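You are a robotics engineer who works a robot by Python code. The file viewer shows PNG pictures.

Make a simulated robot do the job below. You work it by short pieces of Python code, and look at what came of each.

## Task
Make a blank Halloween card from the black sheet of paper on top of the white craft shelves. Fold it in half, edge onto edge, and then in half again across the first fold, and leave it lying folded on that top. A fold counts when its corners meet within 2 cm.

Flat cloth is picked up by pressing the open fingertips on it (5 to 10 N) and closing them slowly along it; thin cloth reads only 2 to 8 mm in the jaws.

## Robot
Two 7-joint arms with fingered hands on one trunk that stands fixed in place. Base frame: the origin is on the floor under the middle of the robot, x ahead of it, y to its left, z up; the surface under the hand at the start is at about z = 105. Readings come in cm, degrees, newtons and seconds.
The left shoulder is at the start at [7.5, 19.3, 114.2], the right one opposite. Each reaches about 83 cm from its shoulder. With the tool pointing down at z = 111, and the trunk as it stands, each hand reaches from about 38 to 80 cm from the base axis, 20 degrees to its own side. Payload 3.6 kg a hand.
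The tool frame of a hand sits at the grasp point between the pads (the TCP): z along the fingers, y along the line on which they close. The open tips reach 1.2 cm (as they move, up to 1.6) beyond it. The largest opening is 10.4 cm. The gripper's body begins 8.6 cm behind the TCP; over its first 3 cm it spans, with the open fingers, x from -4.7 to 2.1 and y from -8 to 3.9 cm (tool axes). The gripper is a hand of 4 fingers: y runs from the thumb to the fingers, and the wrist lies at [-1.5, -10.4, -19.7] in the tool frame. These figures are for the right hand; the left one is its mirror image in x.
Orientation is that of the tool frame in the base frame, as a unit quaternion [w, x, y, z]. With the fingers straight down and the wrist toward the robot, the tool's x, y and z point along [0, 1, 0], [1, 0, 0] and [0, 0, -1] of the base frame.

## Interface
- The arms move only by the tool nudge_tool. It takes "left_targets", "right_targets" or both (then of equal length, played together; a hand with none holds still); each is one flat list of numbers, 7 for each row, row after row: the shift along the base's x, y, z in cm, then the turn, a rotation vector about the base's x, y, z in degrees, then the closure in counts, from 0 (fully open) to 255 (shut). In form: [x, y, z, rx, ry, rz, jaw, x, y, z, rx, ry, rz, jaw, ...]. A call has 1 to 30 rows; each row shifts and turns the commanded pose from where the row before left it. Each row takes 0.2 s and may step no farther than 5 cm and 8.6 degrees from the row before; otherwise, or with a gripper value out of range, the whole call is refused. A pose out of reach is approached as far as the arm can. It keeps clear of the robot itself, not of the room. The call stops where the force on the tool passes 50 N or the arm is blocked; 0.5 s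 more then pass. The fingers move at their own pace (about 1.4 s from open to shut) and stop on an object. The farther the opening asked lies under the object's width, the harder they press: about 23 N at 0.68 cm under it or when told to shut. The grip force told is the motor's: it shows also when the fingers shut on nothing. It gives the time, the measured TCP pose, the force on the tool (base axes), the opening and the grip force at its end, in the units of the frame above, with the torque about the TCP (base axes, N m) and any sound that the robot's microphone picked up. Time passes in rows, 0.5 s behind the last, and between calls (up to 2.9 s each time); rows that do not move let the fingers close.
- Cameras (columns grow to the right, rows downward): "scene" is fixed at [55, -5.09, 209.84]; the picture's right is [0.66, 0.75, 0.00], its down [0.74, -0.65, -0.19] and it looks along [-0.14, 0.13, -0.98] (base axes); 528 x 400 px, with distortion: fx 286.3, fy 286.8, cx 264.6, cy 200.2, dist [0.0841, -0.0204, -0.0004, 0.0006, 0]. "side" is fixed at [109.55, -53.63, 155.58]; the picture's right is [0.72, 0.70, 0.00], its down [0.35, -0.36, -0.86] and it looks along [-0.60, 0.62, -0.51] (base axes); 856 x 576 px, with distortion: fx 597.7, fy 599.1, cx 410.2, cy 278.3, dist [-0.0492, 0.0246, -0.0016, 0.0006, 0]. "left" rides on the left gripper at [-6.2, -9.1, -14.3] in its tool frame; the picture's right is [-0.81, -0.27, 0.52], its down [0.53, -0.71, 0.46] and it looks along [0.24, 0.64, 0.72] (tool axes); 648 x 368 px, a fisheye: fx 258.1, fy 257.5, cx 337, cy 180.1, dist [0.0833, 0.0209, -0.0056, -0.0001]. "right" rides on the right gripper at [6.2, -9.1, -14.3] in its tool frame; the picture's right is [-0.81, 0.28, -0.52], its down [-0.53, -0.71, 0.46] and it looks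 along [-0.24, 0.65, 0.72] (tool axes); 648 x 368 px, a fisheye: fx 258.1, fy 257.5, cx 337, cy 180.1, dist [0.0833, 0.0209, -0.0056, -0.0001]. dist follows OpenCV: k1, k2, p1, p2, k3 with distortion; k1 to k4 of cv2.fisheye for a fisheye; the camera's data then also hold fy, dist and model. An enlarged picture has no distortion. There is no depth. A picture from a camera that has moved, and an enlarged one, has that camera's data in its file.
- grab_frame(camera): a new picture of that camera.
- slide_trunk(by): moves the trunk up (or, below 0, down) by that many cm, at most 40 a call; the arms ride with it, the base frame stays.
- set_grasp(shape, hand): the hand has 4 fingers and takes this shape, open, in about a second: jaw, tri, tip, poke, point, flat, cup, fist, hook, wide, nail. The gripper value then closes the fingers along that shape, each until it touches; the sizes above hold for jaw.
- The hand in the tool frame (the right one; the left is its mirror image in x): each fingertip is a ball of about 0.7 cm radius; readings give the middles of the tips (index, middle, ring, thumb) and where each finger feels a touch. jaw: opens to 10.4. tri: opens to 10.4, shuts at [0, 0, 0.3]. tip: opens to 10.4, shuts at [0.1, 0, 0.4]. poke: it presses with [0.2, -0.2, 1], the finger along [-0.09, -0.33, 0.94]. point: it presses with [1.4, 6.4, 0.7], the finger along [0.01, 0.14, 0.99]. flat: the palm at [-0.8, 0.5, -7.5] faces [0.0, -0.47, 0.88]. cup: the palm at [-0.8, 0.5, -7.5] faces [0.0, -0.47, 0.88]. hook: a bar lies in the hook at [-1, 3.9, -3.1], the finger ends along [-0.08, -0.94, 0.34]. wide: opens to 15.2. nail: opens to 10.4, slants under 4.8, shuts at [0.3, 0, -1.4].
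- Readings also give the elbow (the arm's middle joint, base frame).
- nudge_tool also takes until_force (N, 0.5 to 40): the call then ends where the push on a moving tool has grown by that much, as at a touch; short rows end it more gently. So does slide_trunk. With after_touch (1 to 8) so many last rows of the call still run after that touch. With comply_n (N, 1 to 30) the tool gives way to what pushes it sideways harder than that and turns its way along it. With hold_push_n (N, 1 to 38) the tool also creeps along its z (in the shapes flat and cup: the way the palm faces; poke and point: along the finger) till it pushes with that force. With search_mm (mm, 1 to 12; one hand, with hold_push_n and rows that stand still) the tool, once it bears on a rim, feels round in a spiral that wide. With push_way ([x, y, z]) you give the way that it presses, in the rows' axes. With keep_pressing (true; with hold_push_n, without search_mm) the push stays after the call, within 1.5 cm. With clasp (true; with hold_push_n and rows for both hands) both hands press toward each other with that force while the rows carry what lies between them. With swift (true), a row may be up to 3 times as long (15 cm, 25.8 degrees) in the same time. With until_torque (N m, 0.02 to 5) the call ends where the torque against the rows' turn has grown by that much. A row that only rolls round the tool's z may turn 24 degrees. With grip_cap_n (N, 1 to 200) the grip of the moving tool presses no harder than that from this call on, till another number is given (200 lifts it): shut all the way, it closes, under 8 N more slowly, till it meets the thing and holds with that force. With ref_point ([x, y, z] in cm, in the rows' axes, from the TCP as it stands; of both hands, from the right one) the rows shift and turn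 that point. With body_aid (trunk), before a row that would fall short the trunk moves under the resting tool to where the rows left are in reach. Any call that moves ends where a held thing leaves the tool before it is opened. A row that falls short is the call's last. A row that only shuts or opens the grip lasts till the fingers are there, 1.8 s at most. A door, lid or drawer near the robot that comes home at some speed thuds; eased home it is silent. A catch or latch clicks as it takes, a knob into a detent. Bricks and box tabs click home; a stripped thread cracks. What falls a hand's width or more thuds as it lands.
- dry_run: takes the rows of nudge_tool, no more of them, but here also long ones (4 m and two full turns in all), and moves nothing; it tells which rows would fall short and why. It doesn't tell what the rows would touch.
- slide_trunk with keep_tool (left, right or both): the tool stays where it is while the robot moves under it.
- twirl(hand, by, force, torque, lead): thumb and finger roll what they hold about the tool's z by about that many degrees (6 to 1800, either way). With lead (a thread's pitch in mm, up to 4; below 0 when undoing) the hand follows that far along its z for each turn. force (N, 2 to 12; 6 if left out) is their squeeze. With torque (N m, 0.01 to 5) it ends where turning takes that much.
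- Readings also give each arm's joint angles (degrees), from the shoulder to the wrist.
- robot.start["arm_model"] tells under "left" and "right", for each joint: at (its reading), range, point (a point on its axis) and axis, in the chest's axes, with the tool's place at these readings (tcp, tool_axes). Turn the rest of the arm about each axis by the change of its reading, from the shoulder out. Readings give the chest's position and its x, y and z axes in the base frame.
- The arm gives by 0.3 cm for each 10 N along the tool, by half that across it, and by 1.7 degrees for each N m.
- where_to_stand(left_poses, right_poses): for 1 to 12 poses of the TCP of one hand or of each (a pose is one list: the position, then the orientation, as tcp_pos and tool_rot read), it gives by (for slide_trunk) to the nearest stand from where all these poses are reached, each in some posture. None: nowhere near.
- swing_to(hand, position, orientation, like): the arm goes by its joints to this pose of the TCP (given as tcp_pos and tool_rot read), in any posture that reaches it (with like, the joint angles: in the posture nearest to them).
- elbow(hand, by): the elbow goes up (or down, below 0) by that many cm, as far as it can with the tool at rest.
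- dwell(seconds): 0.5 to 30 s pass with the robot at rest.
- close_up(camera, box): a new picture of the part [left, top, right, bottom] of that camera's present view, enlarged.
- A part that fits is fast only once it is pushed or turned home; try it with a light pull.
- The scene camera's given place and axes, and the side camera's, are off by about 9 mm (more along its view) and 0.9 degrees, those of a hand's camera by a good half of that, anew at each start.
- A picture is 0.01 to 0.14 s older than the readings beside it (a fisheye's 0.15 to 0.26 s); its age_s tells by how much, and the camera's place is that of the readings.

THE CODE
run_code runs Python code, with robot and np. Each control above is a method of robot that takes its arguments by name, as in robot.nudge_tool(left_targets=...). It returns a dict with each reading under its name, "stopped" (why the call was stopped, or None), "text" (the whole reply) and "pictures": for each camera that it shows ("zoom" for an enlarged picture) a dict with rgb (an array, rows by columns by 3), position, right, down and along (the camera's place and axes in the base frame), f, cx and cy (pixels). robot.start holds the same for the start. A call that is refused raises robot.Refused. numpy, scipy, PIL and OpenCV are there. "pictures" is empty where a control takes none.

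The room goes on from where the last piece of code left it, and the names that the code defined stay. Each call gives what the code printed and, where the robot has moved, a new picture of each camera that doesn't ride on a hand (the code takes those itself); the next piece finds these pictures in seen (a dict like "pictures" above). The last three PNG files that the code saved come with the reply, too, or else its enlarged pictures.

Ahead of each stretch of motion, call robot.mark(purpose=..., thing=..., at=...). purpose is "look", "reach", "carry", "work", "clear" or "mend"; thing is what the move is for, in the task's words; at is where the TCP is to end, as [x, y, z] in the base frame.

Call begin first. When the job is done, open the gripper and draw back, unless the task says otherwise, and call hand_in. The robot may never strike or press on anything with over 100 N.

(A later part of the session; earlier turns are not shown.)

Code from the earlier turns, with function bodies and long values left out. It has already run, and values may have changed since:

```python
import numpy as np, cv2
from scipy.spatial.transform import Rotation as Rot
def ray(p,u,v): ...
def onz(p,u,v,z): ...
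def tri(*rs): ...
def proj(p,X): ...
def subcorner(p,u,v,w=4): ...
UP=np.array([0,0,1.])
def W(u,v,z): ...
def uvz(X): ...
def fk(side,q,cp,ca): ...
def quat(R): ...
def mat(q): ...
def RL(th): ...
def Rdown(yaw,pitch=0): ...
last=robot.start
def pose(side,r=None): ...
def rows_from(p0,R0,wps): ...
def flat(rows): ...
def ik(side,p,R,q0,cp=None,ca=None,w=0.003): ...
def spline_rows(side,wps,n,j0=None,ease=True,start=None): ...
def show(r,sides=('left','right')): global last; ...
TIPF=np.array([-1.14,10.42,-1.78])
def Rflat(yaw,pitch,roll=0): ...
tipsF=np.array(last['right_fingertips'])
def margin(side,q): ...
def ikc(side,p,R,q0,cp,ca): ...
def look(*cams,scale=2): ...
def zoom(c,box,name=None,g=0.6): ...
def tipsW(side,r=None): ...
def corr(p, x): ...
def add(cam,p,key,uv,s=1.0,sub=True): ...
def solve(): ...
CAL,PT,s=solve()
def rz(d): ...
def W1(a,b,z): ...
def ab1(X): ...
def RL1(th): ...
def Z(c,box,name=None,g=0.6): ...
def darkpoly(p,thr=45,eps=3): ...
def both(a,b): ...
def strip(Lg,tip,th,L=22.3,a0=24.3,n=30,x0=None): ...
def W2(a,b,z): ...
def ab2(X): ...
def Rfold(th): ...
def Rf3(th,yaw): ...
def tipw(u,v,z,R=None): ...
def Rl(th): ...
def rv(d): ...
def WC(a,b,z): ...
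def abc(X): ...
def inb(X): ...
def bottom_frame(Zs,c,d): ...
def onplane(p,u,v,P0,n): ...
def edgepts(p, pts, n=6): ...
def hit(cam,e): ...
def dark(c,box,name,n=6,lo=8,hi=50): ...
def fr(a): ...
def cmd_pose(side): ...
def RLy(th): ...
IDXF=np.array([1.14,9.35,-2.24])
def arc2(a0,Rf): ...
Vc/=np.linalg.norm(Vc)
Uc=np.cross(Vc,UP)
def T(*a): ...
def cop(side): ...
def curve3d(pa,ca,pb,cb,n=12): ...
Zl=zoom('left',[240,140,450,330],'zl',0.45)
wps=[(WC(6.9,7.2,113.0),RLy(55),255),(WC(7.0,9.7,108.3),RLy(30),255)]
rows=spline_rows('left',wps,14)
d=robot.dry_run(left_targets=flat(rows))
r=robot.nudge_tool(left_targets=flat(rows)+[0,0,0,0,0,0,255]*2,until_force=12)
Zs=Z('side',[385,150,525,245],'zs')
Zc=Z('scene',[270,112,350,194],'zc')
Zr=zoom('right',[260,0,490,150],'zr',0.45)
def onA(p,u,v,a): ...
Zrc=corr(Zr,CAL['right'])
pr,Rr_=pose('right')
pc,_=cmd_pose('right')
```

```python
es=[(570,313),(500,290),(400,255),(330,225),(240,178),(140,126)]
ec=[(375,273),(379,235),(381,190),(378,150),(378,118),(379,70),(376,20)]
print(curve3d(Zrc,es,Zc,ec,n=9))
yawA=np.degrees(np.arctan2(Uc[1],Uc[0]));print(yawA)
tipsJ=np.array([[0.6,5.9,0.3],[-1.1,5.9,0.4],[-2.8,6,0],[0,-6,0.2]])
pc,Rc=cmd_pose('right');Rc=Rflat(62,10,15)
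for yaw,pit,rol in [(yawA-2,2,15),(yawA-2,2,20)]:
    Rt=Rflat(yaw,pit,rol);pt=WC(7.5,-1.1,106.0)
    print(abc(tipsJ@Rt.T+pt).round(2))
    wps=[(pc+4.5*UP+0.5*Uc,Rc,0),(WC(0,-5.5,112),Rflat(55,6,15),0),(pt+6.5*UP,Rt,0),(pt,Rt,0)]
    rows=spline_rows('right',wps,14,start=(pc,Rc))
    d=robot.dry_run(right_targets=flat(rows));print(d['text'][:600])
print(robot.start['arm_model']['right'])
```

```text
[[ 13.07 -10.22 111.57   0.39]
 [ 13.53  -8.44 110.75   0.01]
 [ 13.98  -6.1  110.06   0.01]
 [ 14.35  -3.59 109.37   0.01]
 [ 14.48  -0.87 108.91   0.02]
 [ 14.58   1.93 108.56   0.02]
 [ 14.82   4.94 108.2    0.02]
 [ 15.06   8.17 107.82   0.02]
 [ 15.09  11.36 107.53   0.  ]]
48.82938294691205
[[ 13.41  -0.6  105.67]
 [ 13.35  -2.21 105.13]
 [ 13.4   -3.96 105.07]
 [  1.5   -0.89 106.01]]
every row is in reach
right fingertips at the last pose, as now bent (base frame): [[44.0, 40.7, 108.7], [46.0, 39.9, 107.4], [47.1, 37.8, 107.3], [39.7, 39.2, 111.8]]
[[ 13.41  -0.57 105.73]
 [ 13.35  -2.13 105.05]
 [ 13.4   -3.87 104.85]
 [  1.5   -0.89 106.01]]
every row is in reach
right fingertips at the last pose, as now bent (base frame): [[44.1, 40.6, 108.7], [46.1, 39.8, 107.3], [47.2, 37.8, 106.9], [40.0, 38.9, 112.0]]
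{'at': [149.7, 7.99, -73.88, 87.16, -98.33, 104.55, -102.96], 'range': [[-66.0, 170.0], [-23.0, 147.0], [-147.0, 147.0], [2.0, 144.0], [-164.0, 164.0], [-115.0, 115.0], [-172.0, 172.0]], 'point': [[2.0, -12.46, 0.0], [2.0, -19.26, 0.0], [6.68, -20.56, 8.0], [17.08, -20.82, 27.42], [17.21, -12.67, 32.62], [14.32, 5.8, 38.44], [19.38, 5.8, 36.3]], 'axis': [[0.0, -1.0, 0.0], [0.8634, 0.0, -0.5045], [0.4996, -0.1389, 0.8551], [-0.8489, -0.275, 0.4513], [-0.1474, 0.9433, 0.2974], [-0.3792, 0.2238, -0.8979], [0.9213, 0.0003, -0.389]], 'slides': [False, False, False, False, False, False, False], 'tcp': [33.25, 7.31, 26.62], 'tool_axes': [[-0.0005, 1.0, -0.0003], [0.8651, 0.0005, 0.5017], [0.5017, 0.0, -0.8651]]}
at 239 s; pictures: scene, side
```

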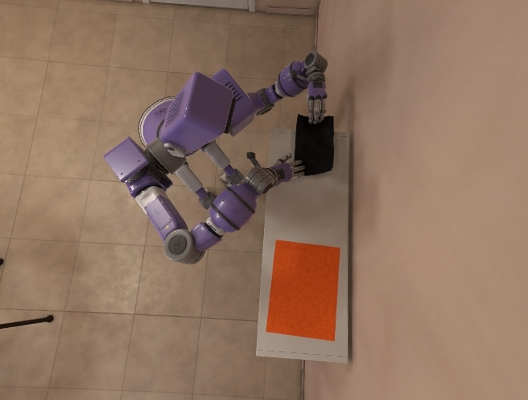

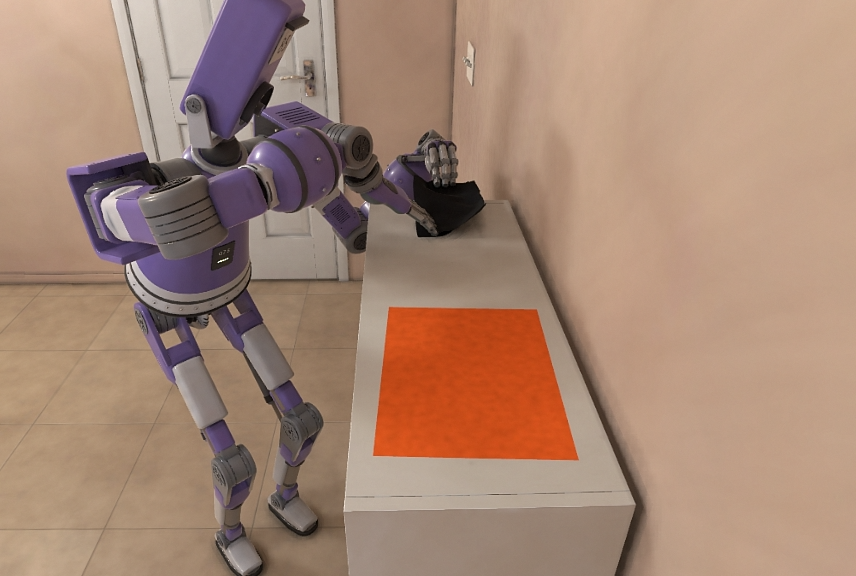

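```python
RJ=Rflat(yawA-2,-1.5,12);ptJ=WC(7.4,-1.1,106.0)
print(abc(tipsJ@RJ.T+ptJ).round(2))
wps=[(pc+4.0*UP+0.3*Uc,Rc,0),(WC(0,-5.5,111.8),Rflat(55,5,14),0),(ptJ+6.8*UP,RJ,0)]
rows=spline_rows('right',wps,10,start=(pc,Rc))
d=robot.dry_run(right_targets=flat(rows));print(d['text'][:300])
robot.mark(purpose='reach',thing='black sheet: hold it down along the middle line',at=ptJ.round(1).tolist())
r=robot.nudge_tool(right_targets=flat(rows));show(r,('right',))
r=robot.set_grasp(shape='jaw',hand='right');show(r)
print(abc(pose('left')[0]),abc(pose('right')[0]),abc(tipsW('right')).round(1))
Zs=Z('side',[385,150,525,245],'zs')
Zc=Z('scene',[270,112,350,194],'zc')
Rr=look('right')['right']
```

```text
[[ 13.32  -0.69 105.98]
 [ 13.27  -2.33 105.53]
 [ 13.3   -4.08 105.57]
 [  1.41  -0.82 105.65]]
every row is in reach
right fingertips at the last pose, as now bent (base frame): [[43.8, 40.5, 116.0], [45.9, 39.7, 114.9], [47.0, 37.6, 114.9], [39.3, 39.1, 118.8]]
t 241.1 stopped None
right tcp uvz [  3.36  12.99 113.38] F [0.1, -0.7, 0.2] T [-0.01, -0.01, 0.0] gap 0.0 grip 0.2 q [151.6, -17.6, -87.0, 70.0, -77.5, 59.8, -129.2] elbow [ 26.67 -20.21 129.36]
   tips [[2.79, 22.81, 116.03], [4.76, 23.36, 114.54], [7.14, 22.69, 114.89], [0.39, 18.67, 118.74]]
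  | right joints allow a turn about the tool's z of: [20.0, -30.0]
  | chest position: [5.72, 0.03, 115.04]
t 242.0 stopped None
left tcp uvz [ -7.1   12.83 107.86] F [0.4, -0.2, 0.2] T [0.01, 0.03, -0.01] gap 0.0 grip 9.1 q [19.6, 30.2, 76.3, 114.5, 127.6, -90.1, -40.9] elbow [-24.64  -6.52  88.61]
   tips [[-6.67, 12.31, 107.85], [-6.59, 14.03, 107.9], [-7.15, 15.63, 107.85], [-7.27, 12.8, 106.63]]
right tcp uvz [  3.39  12.96 113.37] F [0.3, -0.3, 0.5] T [0.01, -0.02, 0.0] gap 9.92 grip 0.1 q [151.6, -17.5, -87.0, 70.2, -77.6, 59.7, -129.1] elbow [ 26.73 -20.1  129.34]
   tips [[2.75, 18.84, 113.12], [4.35, 18.95, 112.72], [6.13, 19.36, 112.76], [2.45, 7.89, 113.21]]
  | chest position: [5.72, 0.02, 115.04]
[  7.35   9.51 107.86] [  7.2   -0.98 113.37] [[ 13.1  -0.5 113.1]
 [ 13.2  -2.1 112.7]
 [ 13.5  -3.9 112.8]
 [  2.2   0.1 113.2]]
at 242 s; pictures: scene, side, zs.png, zc.png, right.png
```

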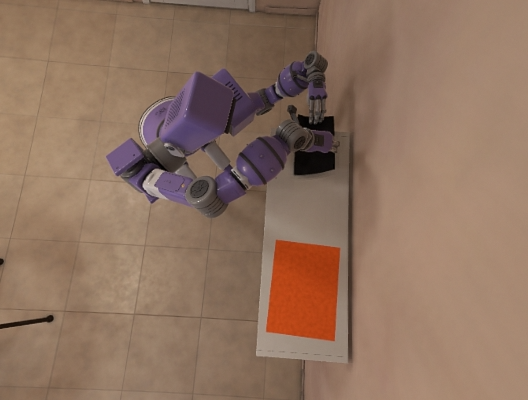

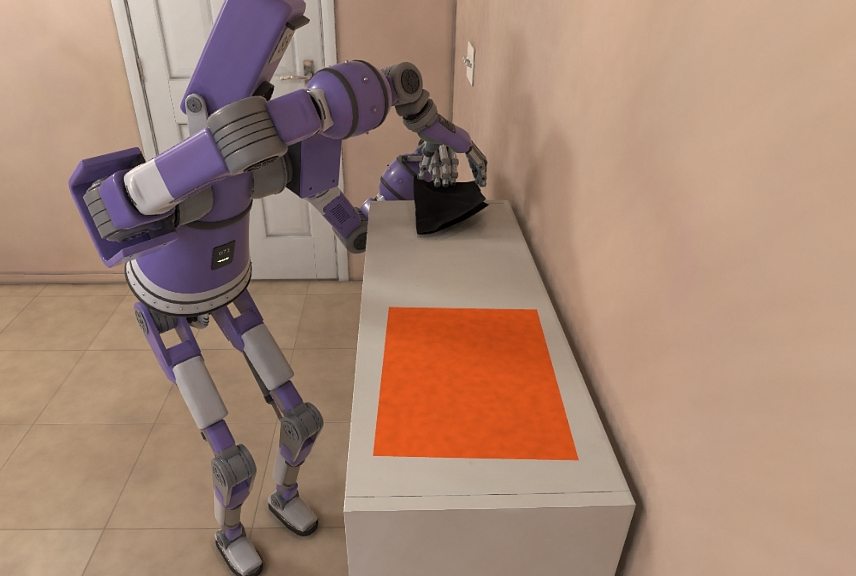

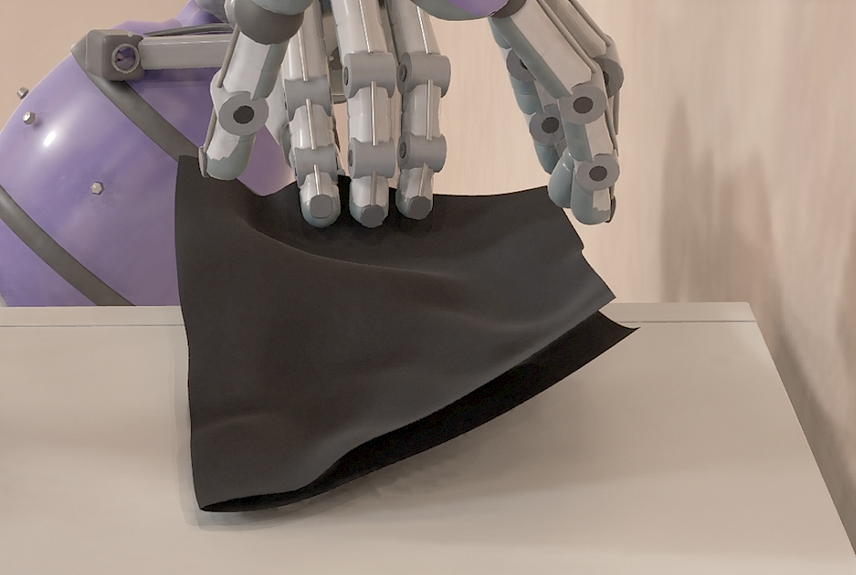

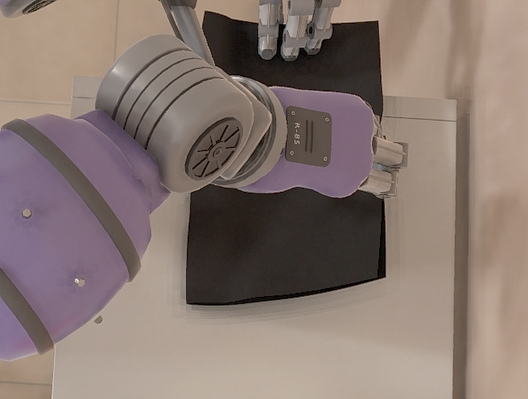

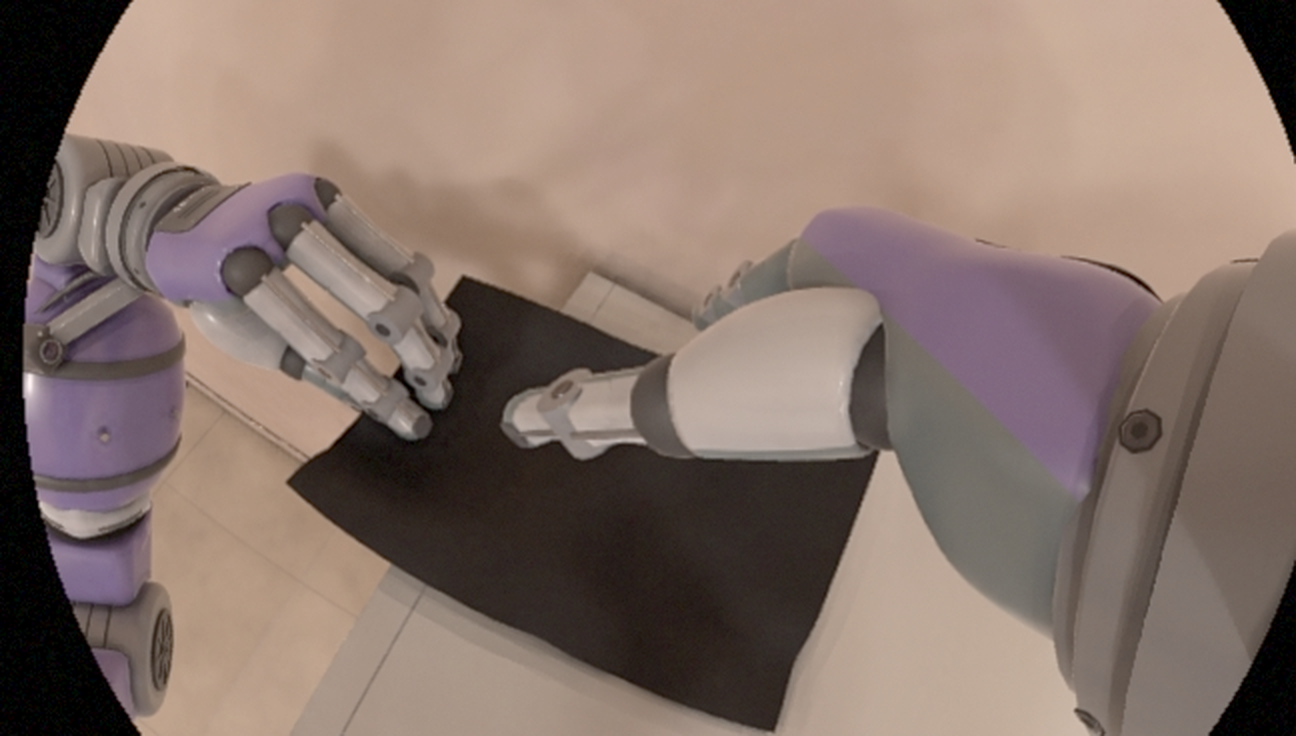

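```python
Rc_=corr(Rr,CAL['right'])
print('M1',T((Zs,200,508),(Zc,186,304)),T((Zs,200,508),(Rc_,775/2,731/2)))
print('M2',T((Zs,179,155),(Zc,205,11)),T((Zs,179,155),(Rc_,288/2,482/2)))
print('A',T((Zs,615,298),(Zc,377,262)))
print('D',T((Zs,640,327),(Zc,386,278)))
print('B',T((Zc,378,20),(Rc_,463/2,276/2)))
cr=np.array([(775,731),(690,706),(600,675),(530,633),(440,592),(390,563),(330,520),(288,482)])/2
cs=[(200,508),(192,470),(189,400),(186,340),(178,290),(175,220),(179,155)]
print(curve3d(Rc_,cr,Zs,cs,n=9))
print(last['right_fingertips'])
d=robot.dry_run(right_targets=[0,0,0,0,0,0,0]);print(d['text'])
```

```text
M1 ([0.2, -10.5, 105.7], [0.01, 0.01]) ([0.1, -10.7, 105.8], [0.07, 0.07])
M2 ([1.7, 11.7, 109.1], [0.04, 0.04]) ([1.7, 11.4, 109.2], [0.05, 0.05])
A ([13.3, -9.1, 111.8], [0.01, 0.01])
D ([14.0, -10.1, 111.2], [0.06, 0.06])
B ([15.2, 11.4, 107.6], [0.18, 0.18])
[[ -0.07 -10.08 106.89   0.01]
 [  0.18  -7.44 105.63   0.04]
 [  0.42  -4.71 104.32   0.08]
 [  0.75  -1.84 102.94   0.04]
 [  0.91   1.37 105.93   0.  ]
 [  0.89   4.06 106.95   0.  ]
 [  1.12   6.86 106.52   0.  ]
 [  1.29   9.1  108.26   0.  ]
 [  1.66  11.43 109.19   0.05]]
[[0.59, 5.88, 0.31], [-1.06, 6.0, 0.35], [-2.78, 6.41, -0.09], [0.86, -5.07, 0.43]]
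every row is in reach
right fingertips at the last pose, as now bent (base frame): [[41.1, 37.7, 113.1], [42.4, 36.6, 112.7], [44.0, 35.7, 112.8], [33.4, 29.7, 113.2]]
at 242 s; pictures: scene, side
```

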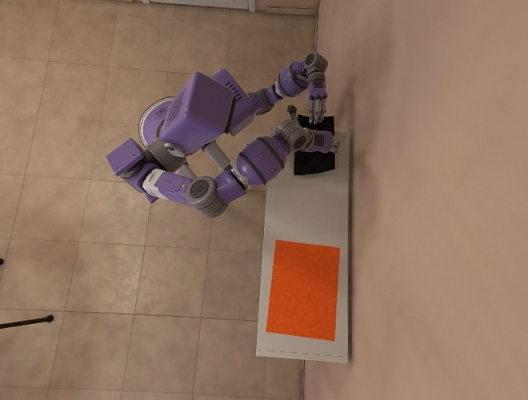

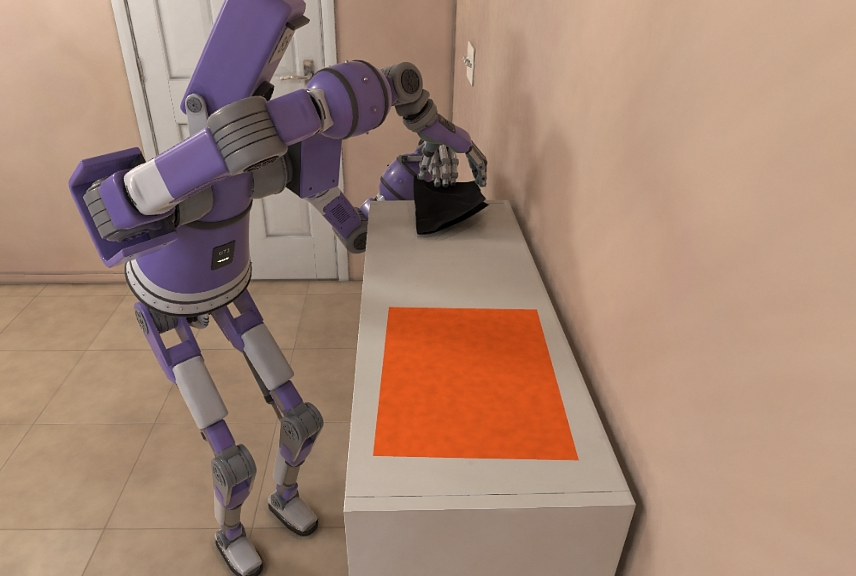

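```python
p,R=pose('right')
for t in [(0.86,-5.07,0.43),(0,-6,0.2)]:
    X=p+R@np.array(t);print(t,abc(X).round(1),proj(Zs,X).round(),(2*proj(Rc_,X)).round())
print(T((Zs,224,160),(Rc_,528/2,418/2)))
print(proj(Zs,tipsW('right')).round())
Zs=Z('side',[385,150,525,245],'zs')
Rr=look('right')['right']
```

```text
(0.86, -5.07, 0.43) [  2.2   0.1 113.2] [[229. 161.]] [[593. 581.]]
(0, -6, 0.2) [  1.2  -0.8 113.3] [[203. 170.]] [[610. 621.]]
([4.2, 3.7, 112.9], [2.05, 2.05])
[[560. 159.]
 [570. 188.]
 [592. 207.]
 [229. 161.]]
at 242 s; pictures: zs.png, right.png
```

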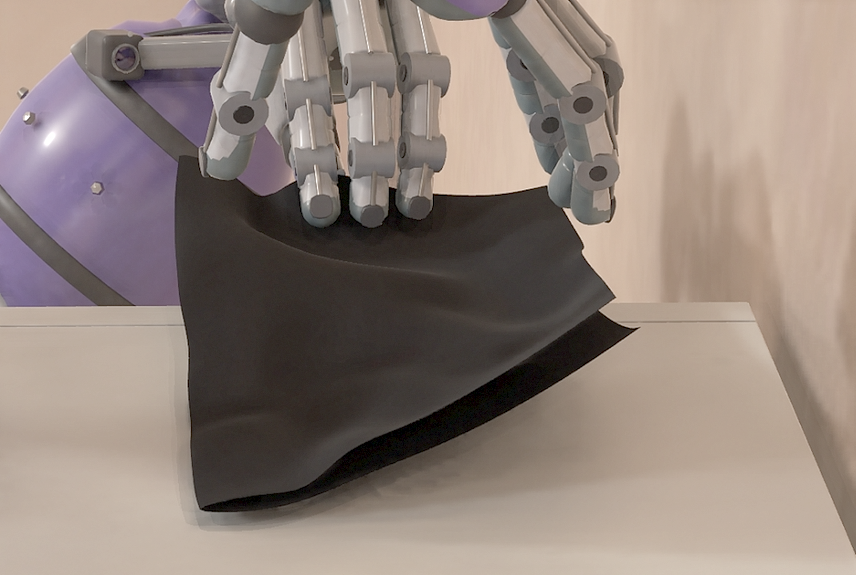

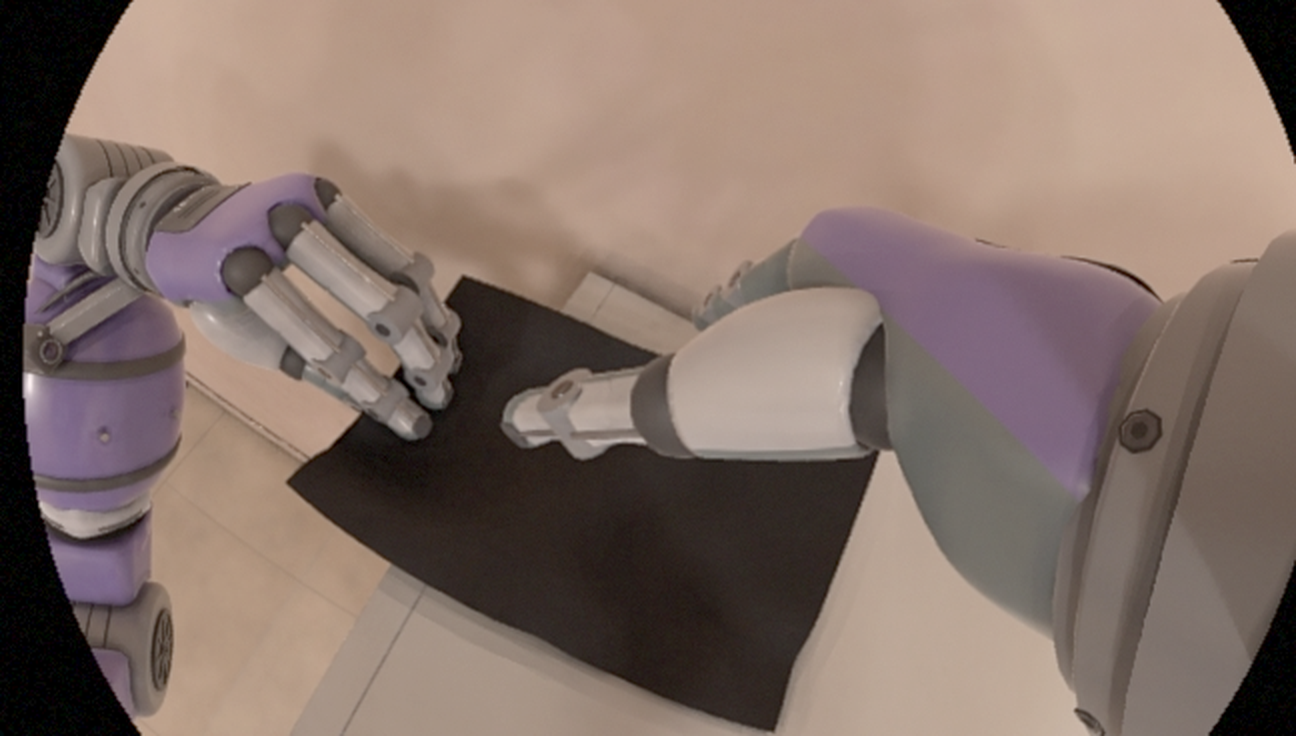

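```python
RJ=Rflat(yawA-4.8,-1.5,12)
wps=[(WC(7.75,-1.35,110.0),RJ,24),(WC(8.05,-1.35,106.3),RJ,8)]
print(abc(tipsJ@RJ.T+wps[-1][0]).round(2))
rows=spline_rows('right',wps,9,j0=24)
d=robot.dry_run(right_targets=flat(rows));print(d['text'][:300])
robot.mark(purpose='work',thing='black sheet: hold it down along the middle line',at=WC(8.05,-1.35,106.1).round(1).tolist())
r=robot.nudge_tool(right_targets=flat(rows),until_force=12);show(r,('right',))
r=robot.nudge_tool(right_targets=[0,0,0,0,0,0,8]*5,hold_push_n=14,keep_pressing=True);show(r)
print(abc(pose('left')[0]),abc(pose('right')[0]),abc(tipsW('right')).round(1),abc(cop('right')))
Zs=Z('side',[385,150,525,245],'zs')
Zc=Z('scene',[270,112,350,194],'zc')
Rr=look('right')['right']
```

```text
[[ 13.99  -1.23 106.28]
 [ 13.85  -2.87 105.83]
 [ 13.79  -4.61 105.87]
 [  2.08  -0.77 105.95]]
every row is in reach
right fingertips at the last pose, as now bent (base frame): [[42.3, 37.8, 106.3], [43.5, 36.7, 105.8], [45.0, 35.7, 106.0], [34.0, 30.4, 105.9]]
t 245.3 stopped None
right tcp uvz [  3.96  13.76 106.23] F [-0.4, 0.0, 1.9] T [0.03, -0.07, 0.0] gap 9.7 grip 0.1 q [144.4, -17.1, -92.6, 78.7, -92.6, 54.2, -115.7] elbow [ 28.04 -19.11 126.56]
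   tips [[3.72, 19.51, 106.19], [5.14, 19.48, 105.79], [7.01, 19.4, 105.73], [3.61, 8.01, 105.89]]
  | right joints allow a turn about the tool's z of: [20.0, -30.0]
  | chest position: [5.69, -0.05, 115.31]
t 246.8 stopped None
left tcp uvz [ -7.05  12.87 108.03] F [1.3, 0.5, 0.8] T [-0.02, -0.02, -0.01] gap 0.0 grip 9.4 q [19.5, 29.9, 76.1, 114.4, 127.4, -90.3, -41.3] elbow [-24.47  -6.6   88.98]
   tips [[-6.62, 12.35, 108.02], [-6.54, 14.07, 108.07], [-7.1, 15.68, 108.02], [-7.21, 12.85, 106.8]]
right tcp uvz [  3.8   13.83 106.29] F [-0.3, -3.1, 14.5] T [0.08, -0.24, 0.03] gap 10.15 grip 0.1 q [144.4, -17.2, -92.9, 79.2, -93.6, 53.6, -114.8] elbow [ 28.23 -19.02 125.98]
   tips [[3.56, 19.58, 106.31], [5.13, 19.46, 105.89], [6.84, 19.52, 105.95], [3.36, 7.94, 105.86]]
  | left_mean force: [0.63, 0.25, 0.46]
  | right_mean force: [-0.78, -1.86, 11.26]
  | right_still pressing with: 14
  | right_touch: [-, [-1.48, 5.88, 1.03], -, -]
  | right joints allow a turn about the tool's z of: [10.0, -30.0]
  | chest position: [5.69, 0.01, 115.36]
[  7.39   9.46 108.03] [  8.06  -1.41 106.29] [[ 13.8  -1.3 106.3]
 [ 13.7  -2.9 105.9]
 [ 13.7  -4.6 106. ]
 [  2.2  -0.8 105.9]] [  9.78  -2.14 105.05]
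at 247 s; pictures: scene, side, zs.png, zc.png, right.png
```

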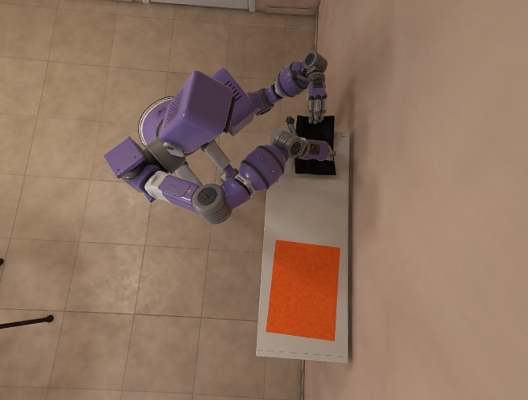

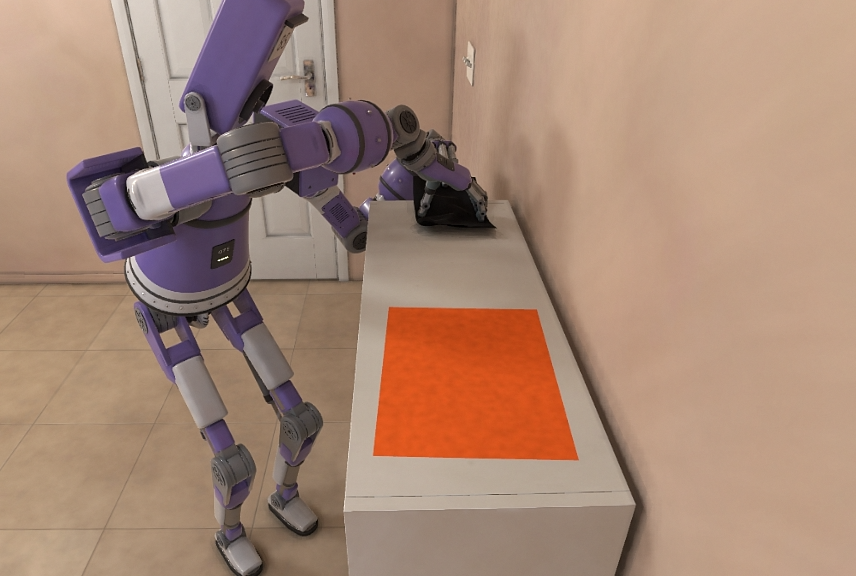

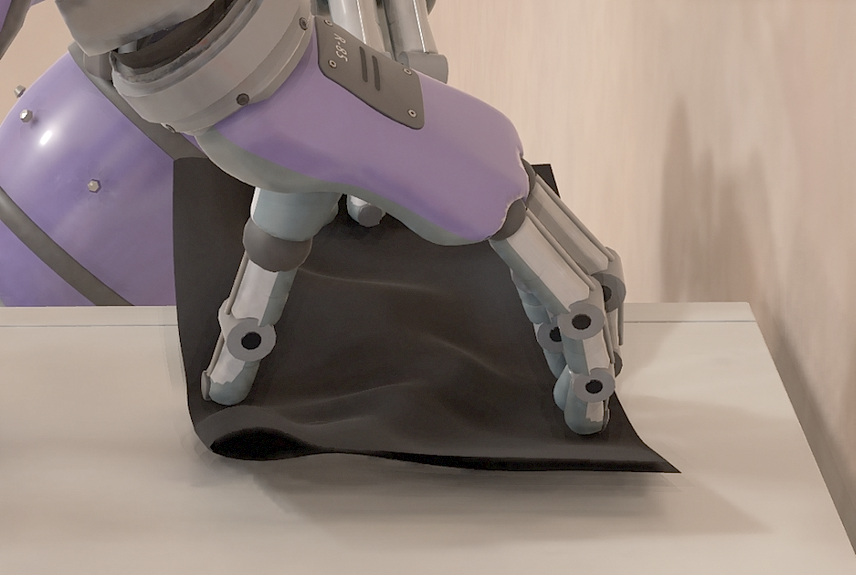

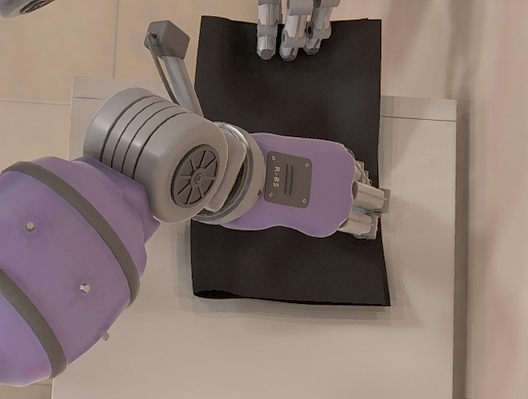

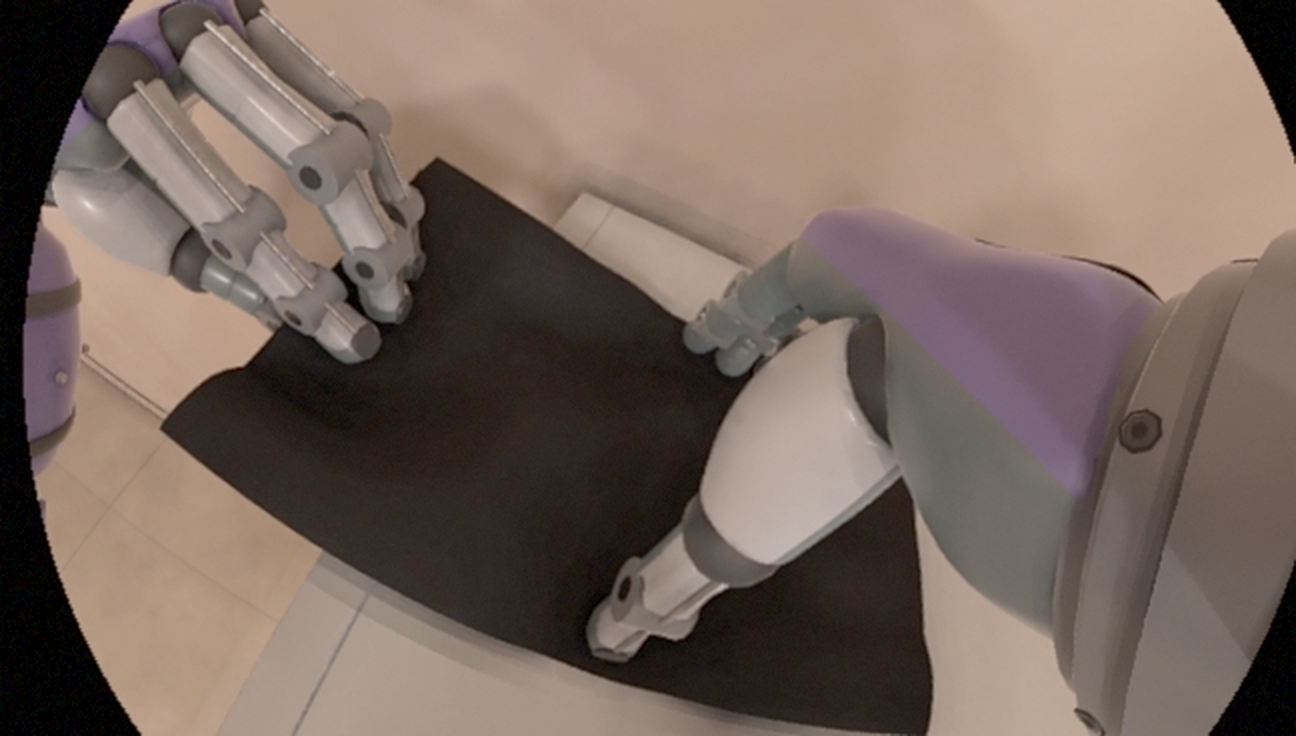

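```python
Rc_=corr(Rr,CAL['right'])
M1=T((Zs,211,448),(Zc,193,294));print('M1',M1)
M2=T((Zs,174,159),(Zc,202,15));print('M2',M2,T((Zs,174,159),(Rc_,162/2,427/2)))
print('A',T((Zs,681,472),(Zc,390,306)),T((Zs,668,461),(Zc,389,300)))
print('B',T((Zs,551,164),(Zc,381,19)),T((Zs,551,164),(Rc_,438/2,157/2)))
print('crease by thumb',abc(onz(Rc_,610/2,678/2,105.3)),abc(onz(Rc_,560/2,660/2,105.3)))
print('edge by index',abc(onz(Rc_,685/2,322/2,105.3)),abc(onz(Rc_,640/2,288/2,105.5)))
Zl=zoom('left',[240,100,500,330],'zl',0.45)
```

```text
M1 ([0.5, -10.2, 107.7], [0.0, 0.0])
M2 ([1.5, 11.4, 109.1], [0.03, 0.03]) ([1.5, 11.3, 109.1], [0.07, 0.07])
A ([15.4, -10.9, 106.5], [0.01, 0.01]) ([15.2, -10.5, 106.7], [0.12, 0.12])
B ([15.3, 11.3, 108.4], [0.01, 0.01]) ([15.2, 11.1, 108.6], [0.05, 0.05])
crease by thumb [  0.72  -1.27 105.3 ] [  0.83   0.24 105.3 ]
edge by index [ 15.2   -0.86 105.3 ] [ 15.92   1.52 105.5 ]
at 247 s; pictures: zl.png
```

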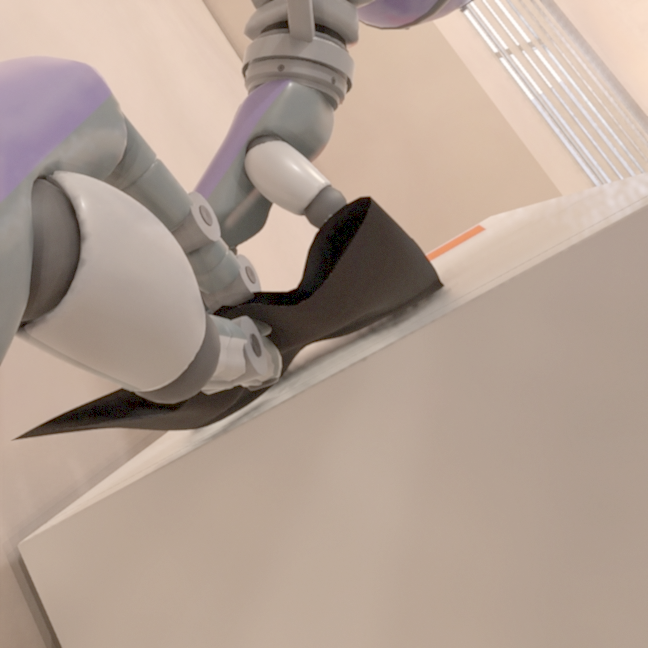

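```python
PP=np.array([0,-0.45,0.4])
def arc(phi,th,rad=9.3,a=7.3,hb=0.5,j=255):
    R=RLy(th);return (WC(a,hb+rad*np.cos(np.radians(phi)),105.2+rad*np.sin(np.radians(phi)))-R@PP,R,j)
wps=[arc(30,39,9.25),arc(48,50),arc(66,60,9.35),arc(84,70,9.4)]
print([abc(w[0]).round(1).tolist() for w in wps])
rows=spline_rows('left',wps,16)
d=robot.dry_run(left_targets=flat(rows));print(d['text'][:500])
```

```text
[[7.3, 8.5, 110.4], [7.3, 6.6, 112.7], [7.3, 4.1, 114.3], [7.3, 1.2, 115.1]]
every row is in reach
left fingertips at the last pose, as now bent (base frame): [[35.6, 33.7, 114.8], [36.8, 34.9, 114.8], [37.6, 36.5, 115.1], [35.1, 34.9, 114.2]]
at 247 s; pictures: scene, side
```

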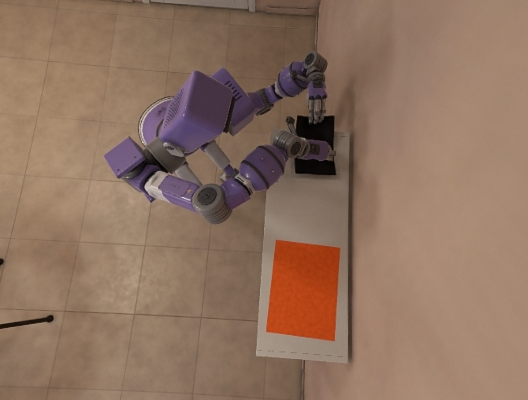

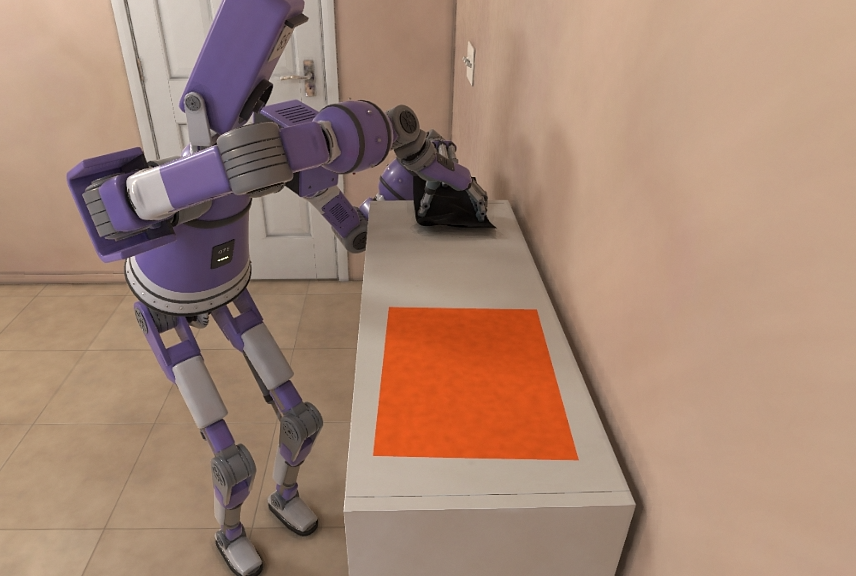

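```python
robot.mark(purpose='work',thing='black sheet: second fold',at=wps[-1][0].round(1).tolist())
r=robot.nudge_tool(left_targets=flat(rows)+[0,0,0,0,0,0,255]*3,until_force=9);show(r)
print(abc(pose('left')[0]),abc(pose('right')[0]),abc(tipsW('right')).round(1),abc(cop('right')))
Zs=Z('side',[385,140,525,240],'zs')
Rr=look('right')['right']
Zl=zoom('left',[200,80,520,340],'zl',0.45)
```

```text
t 252.3 stopped None
left tcp uvz [  1.22  12.84 115.09] F [-2.4, 1.0, 1.4] T [0.0, 0.07, -0.02] gap 0.0 grip 8.9 q [11.4, 72.5, 68.3, 118.9, 116.7, -85.4, -13.5] elbow [-30.86   4.36 107.67]
   tips [[1.55, 12.32, 114.81], [1.62, 13.87, 114.7], [1.14, 15.65, 115.07], [0.3, 12.79, 114.25]]
right tcp uvz [  3.78  13.82 106.31] F [-0.2, -2.1, 14.6] T [0.05, -0.19, -0.05] gap 9.24 grip 0.1 q [144.3, -17.2, -92.9, 79.0, -93.4, 53.7, -114.8] elbow [ 27.97 -18.86 126.14]
   tips [[3.58, 19.57, 106.32], [5.16, 19.59, 105.86], [6.87, 19.46, 105.92], [3.36, 8.37, 105.9]]
  | left_mean force: [-1.89, 0.56, 1.67]
  | right_mean force: [-0.04, -1.13, 13.92]
  | right_still pressing with: 14
  | right_touch: [-, [-1.55, 6.08, 1.22], -, -]
  | left joints allow a turn about the tool's z of: [150.0, -100.0]
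  | chest position: [5.66, 0.01, 115.36]
[  7.14   1.19 115.09] [  8.05  -1.4  106.31] [[ 13.8  -1.3 106.3]
 [ 13.8  -2.9 105.9]
 [ 13.6  -4.6 105.9]
 [  2.6  -0.8 105.9]] [  9.31  -2.04 105.05]
at 255 s; pictures: scene, side, zs.png, right.png, zl.png
```

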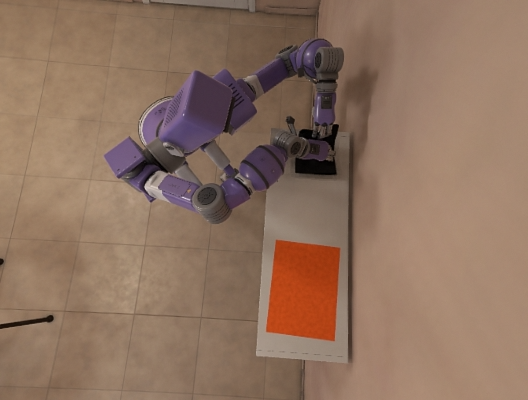

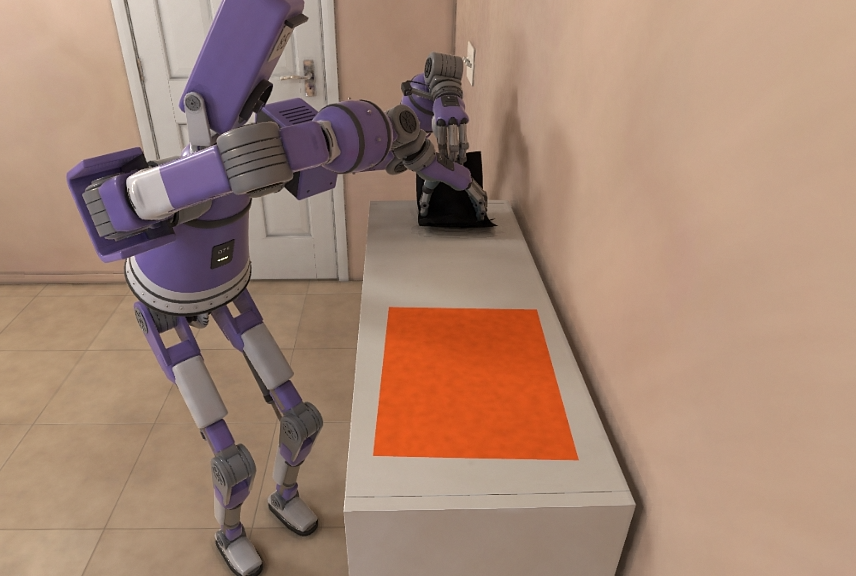

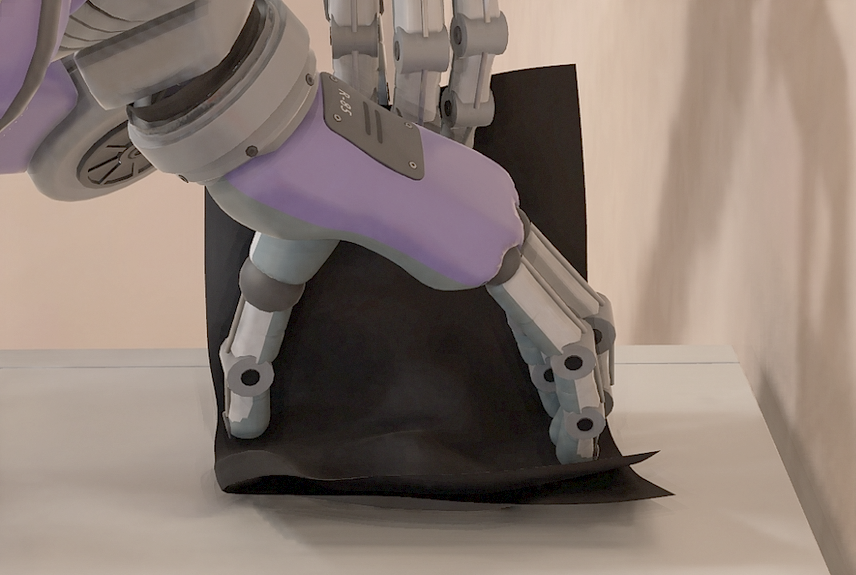

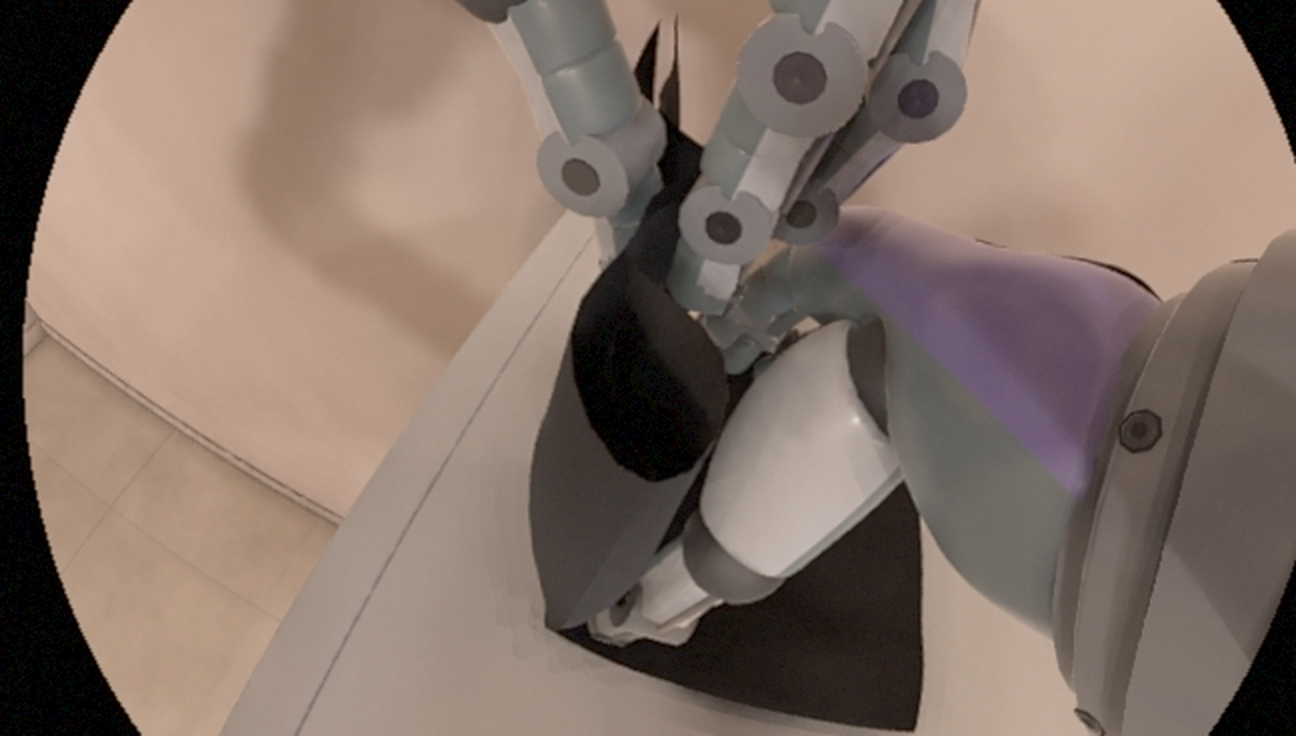

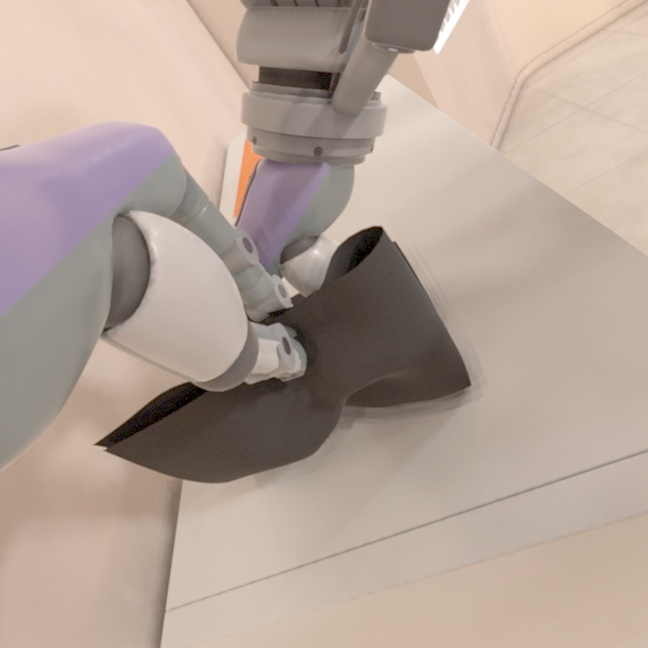

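```python
Rc_=corr(Rr,CAL['right']);Zlc=corr(Zl,CAL['left'])
K=T((Rc_,548/2,628/2),(Zlc,471,385));print('K',K,abc(onz(Rc_,548/2,628/2,105.3)))
M2=T((Rc_,655/2,480/2),(Zlc,383,227));print('M2',M2)
M1=T((Rc_,915/2,730/2),(Zs,222,490));print('M1',M1)
print('len',np.linalg.norm(np.array(K[0])-M1[0]),np.linalg.norm(np.array(K[0])-M2[0]))
print('B',T((Zs,575,64),(Zlc,95,444)),T((Zs,575,64),(Rc_,677/2,15/2)))
Zc=Z('scene',[270,112,350,194],'zc')
Zs2=Z('side',[405,195,505,245],'zs2',0.45)
```

```text
K ([1.5, 0.8, 105.0], [0.11, 0.11]) [  1.54   0.81 105.3 ]
M2 ([0.9, 1.4, 116.6], [0.25, 0.25])
M1 ([0.5, -10.4, 107.5], [0.03, 0.03])
len 11.519114549304561 11.630993078838962
B ([14.5, 4.0, 116.8], [0.05, 0.05]) ([14.5, 3.8, 116.9], [0.08, 0.08])
at 258 s; pictures: zc.png, zs2.png
```

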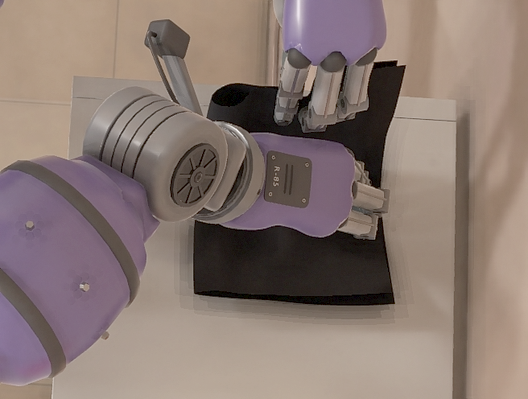

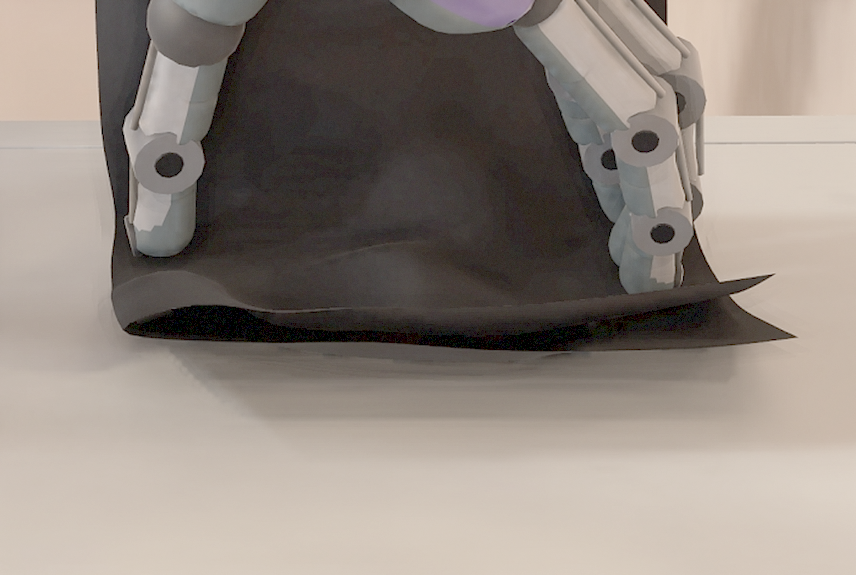

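```python
wps=[arc(73,64,9.4),arc(62,58,9.35)]
rows=spline_rows('left',wps,5)
robot.mark(purpose='work',thing='black sheet: ease the flap while the hold is changed',at=wps[-1][0].round(1).tolist())
r=robot.nudge_tool(left_targets=flat(rows)+[0,0,0,0,0,0,255]*3);show(r)
print(abc(pose('left')[0]),abc(pose('right')[0]),abc(tipsW('right')).round(1))
F=np.array(last['left_mean force']);print(F@Uc,F@Vc,F[2])
Zs=Z('side',[385,140,525,240],'zs')
Zc=Z('scene',[270,112,350,194],'zc')
Rr=look('right')['right']
```

```text
t 259.9 stopped None
left tcp uvz [ -2.27  12.9  113.98] F [0.9, 0.3, 0.1] T [0.01, 0.02, 0.03] gap 0.0 grip 9.0 q [14.1, 58.5, 72.7, 119.5, 119.0, -87.2, -20.6] elbow [-30.57   1.16 100.48]
   tips [[-1.89, 12.38, 113.77], [-1.89, 14.0, 113.84], [-2.34, 15.71, 113.98], [-2.99, 12.87, 112.97]]
right tcp uvz [  3.79  13.84 106.29] F [-1.6, -1.8, 13.0] T [0.07, -0.21, -0.07] gap 9.28 grip 0.0 q [144.5, -17.1, -93.1, 79.5, -94.1, 53.4, -114.0] elbow [ 27.98 -19.21 126.33]
   tips [[3.59, 19.59, 106.34], [5.18, 19.61, 105.89], [6.86, 19.45, 105.98], [3.39, 8.34, 105.83]]
  | left_mean force: [0.04, 0.04, 0.08]
  | right_mean force: [-1.61, -2.05, 13.67]
  | right_still pressing with: 14
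  | right_touch: [-, [-1.51, 5.97, 1.22], -, [-0.52, -5.96, 0.88]]
  | left joints allow a turn about the tool's z of: [150.0, -110.0]
  | chest position: [5.67, 0.01, 115.36]
[  7.29   4.68 113.98] [  8.07  -1.4  106.29] [[ 13.8  -1.4 106.3]
 [ 13.8  -2.9 105.9]
 [ 13.6  -4.6 106. ]
 [  2.6  -0.9 105.8]]
0.0564422447326729 -0.003777963675984567 0.08
at 262 s; pictures: scene, side, zs.png, zc.png, right.png
```

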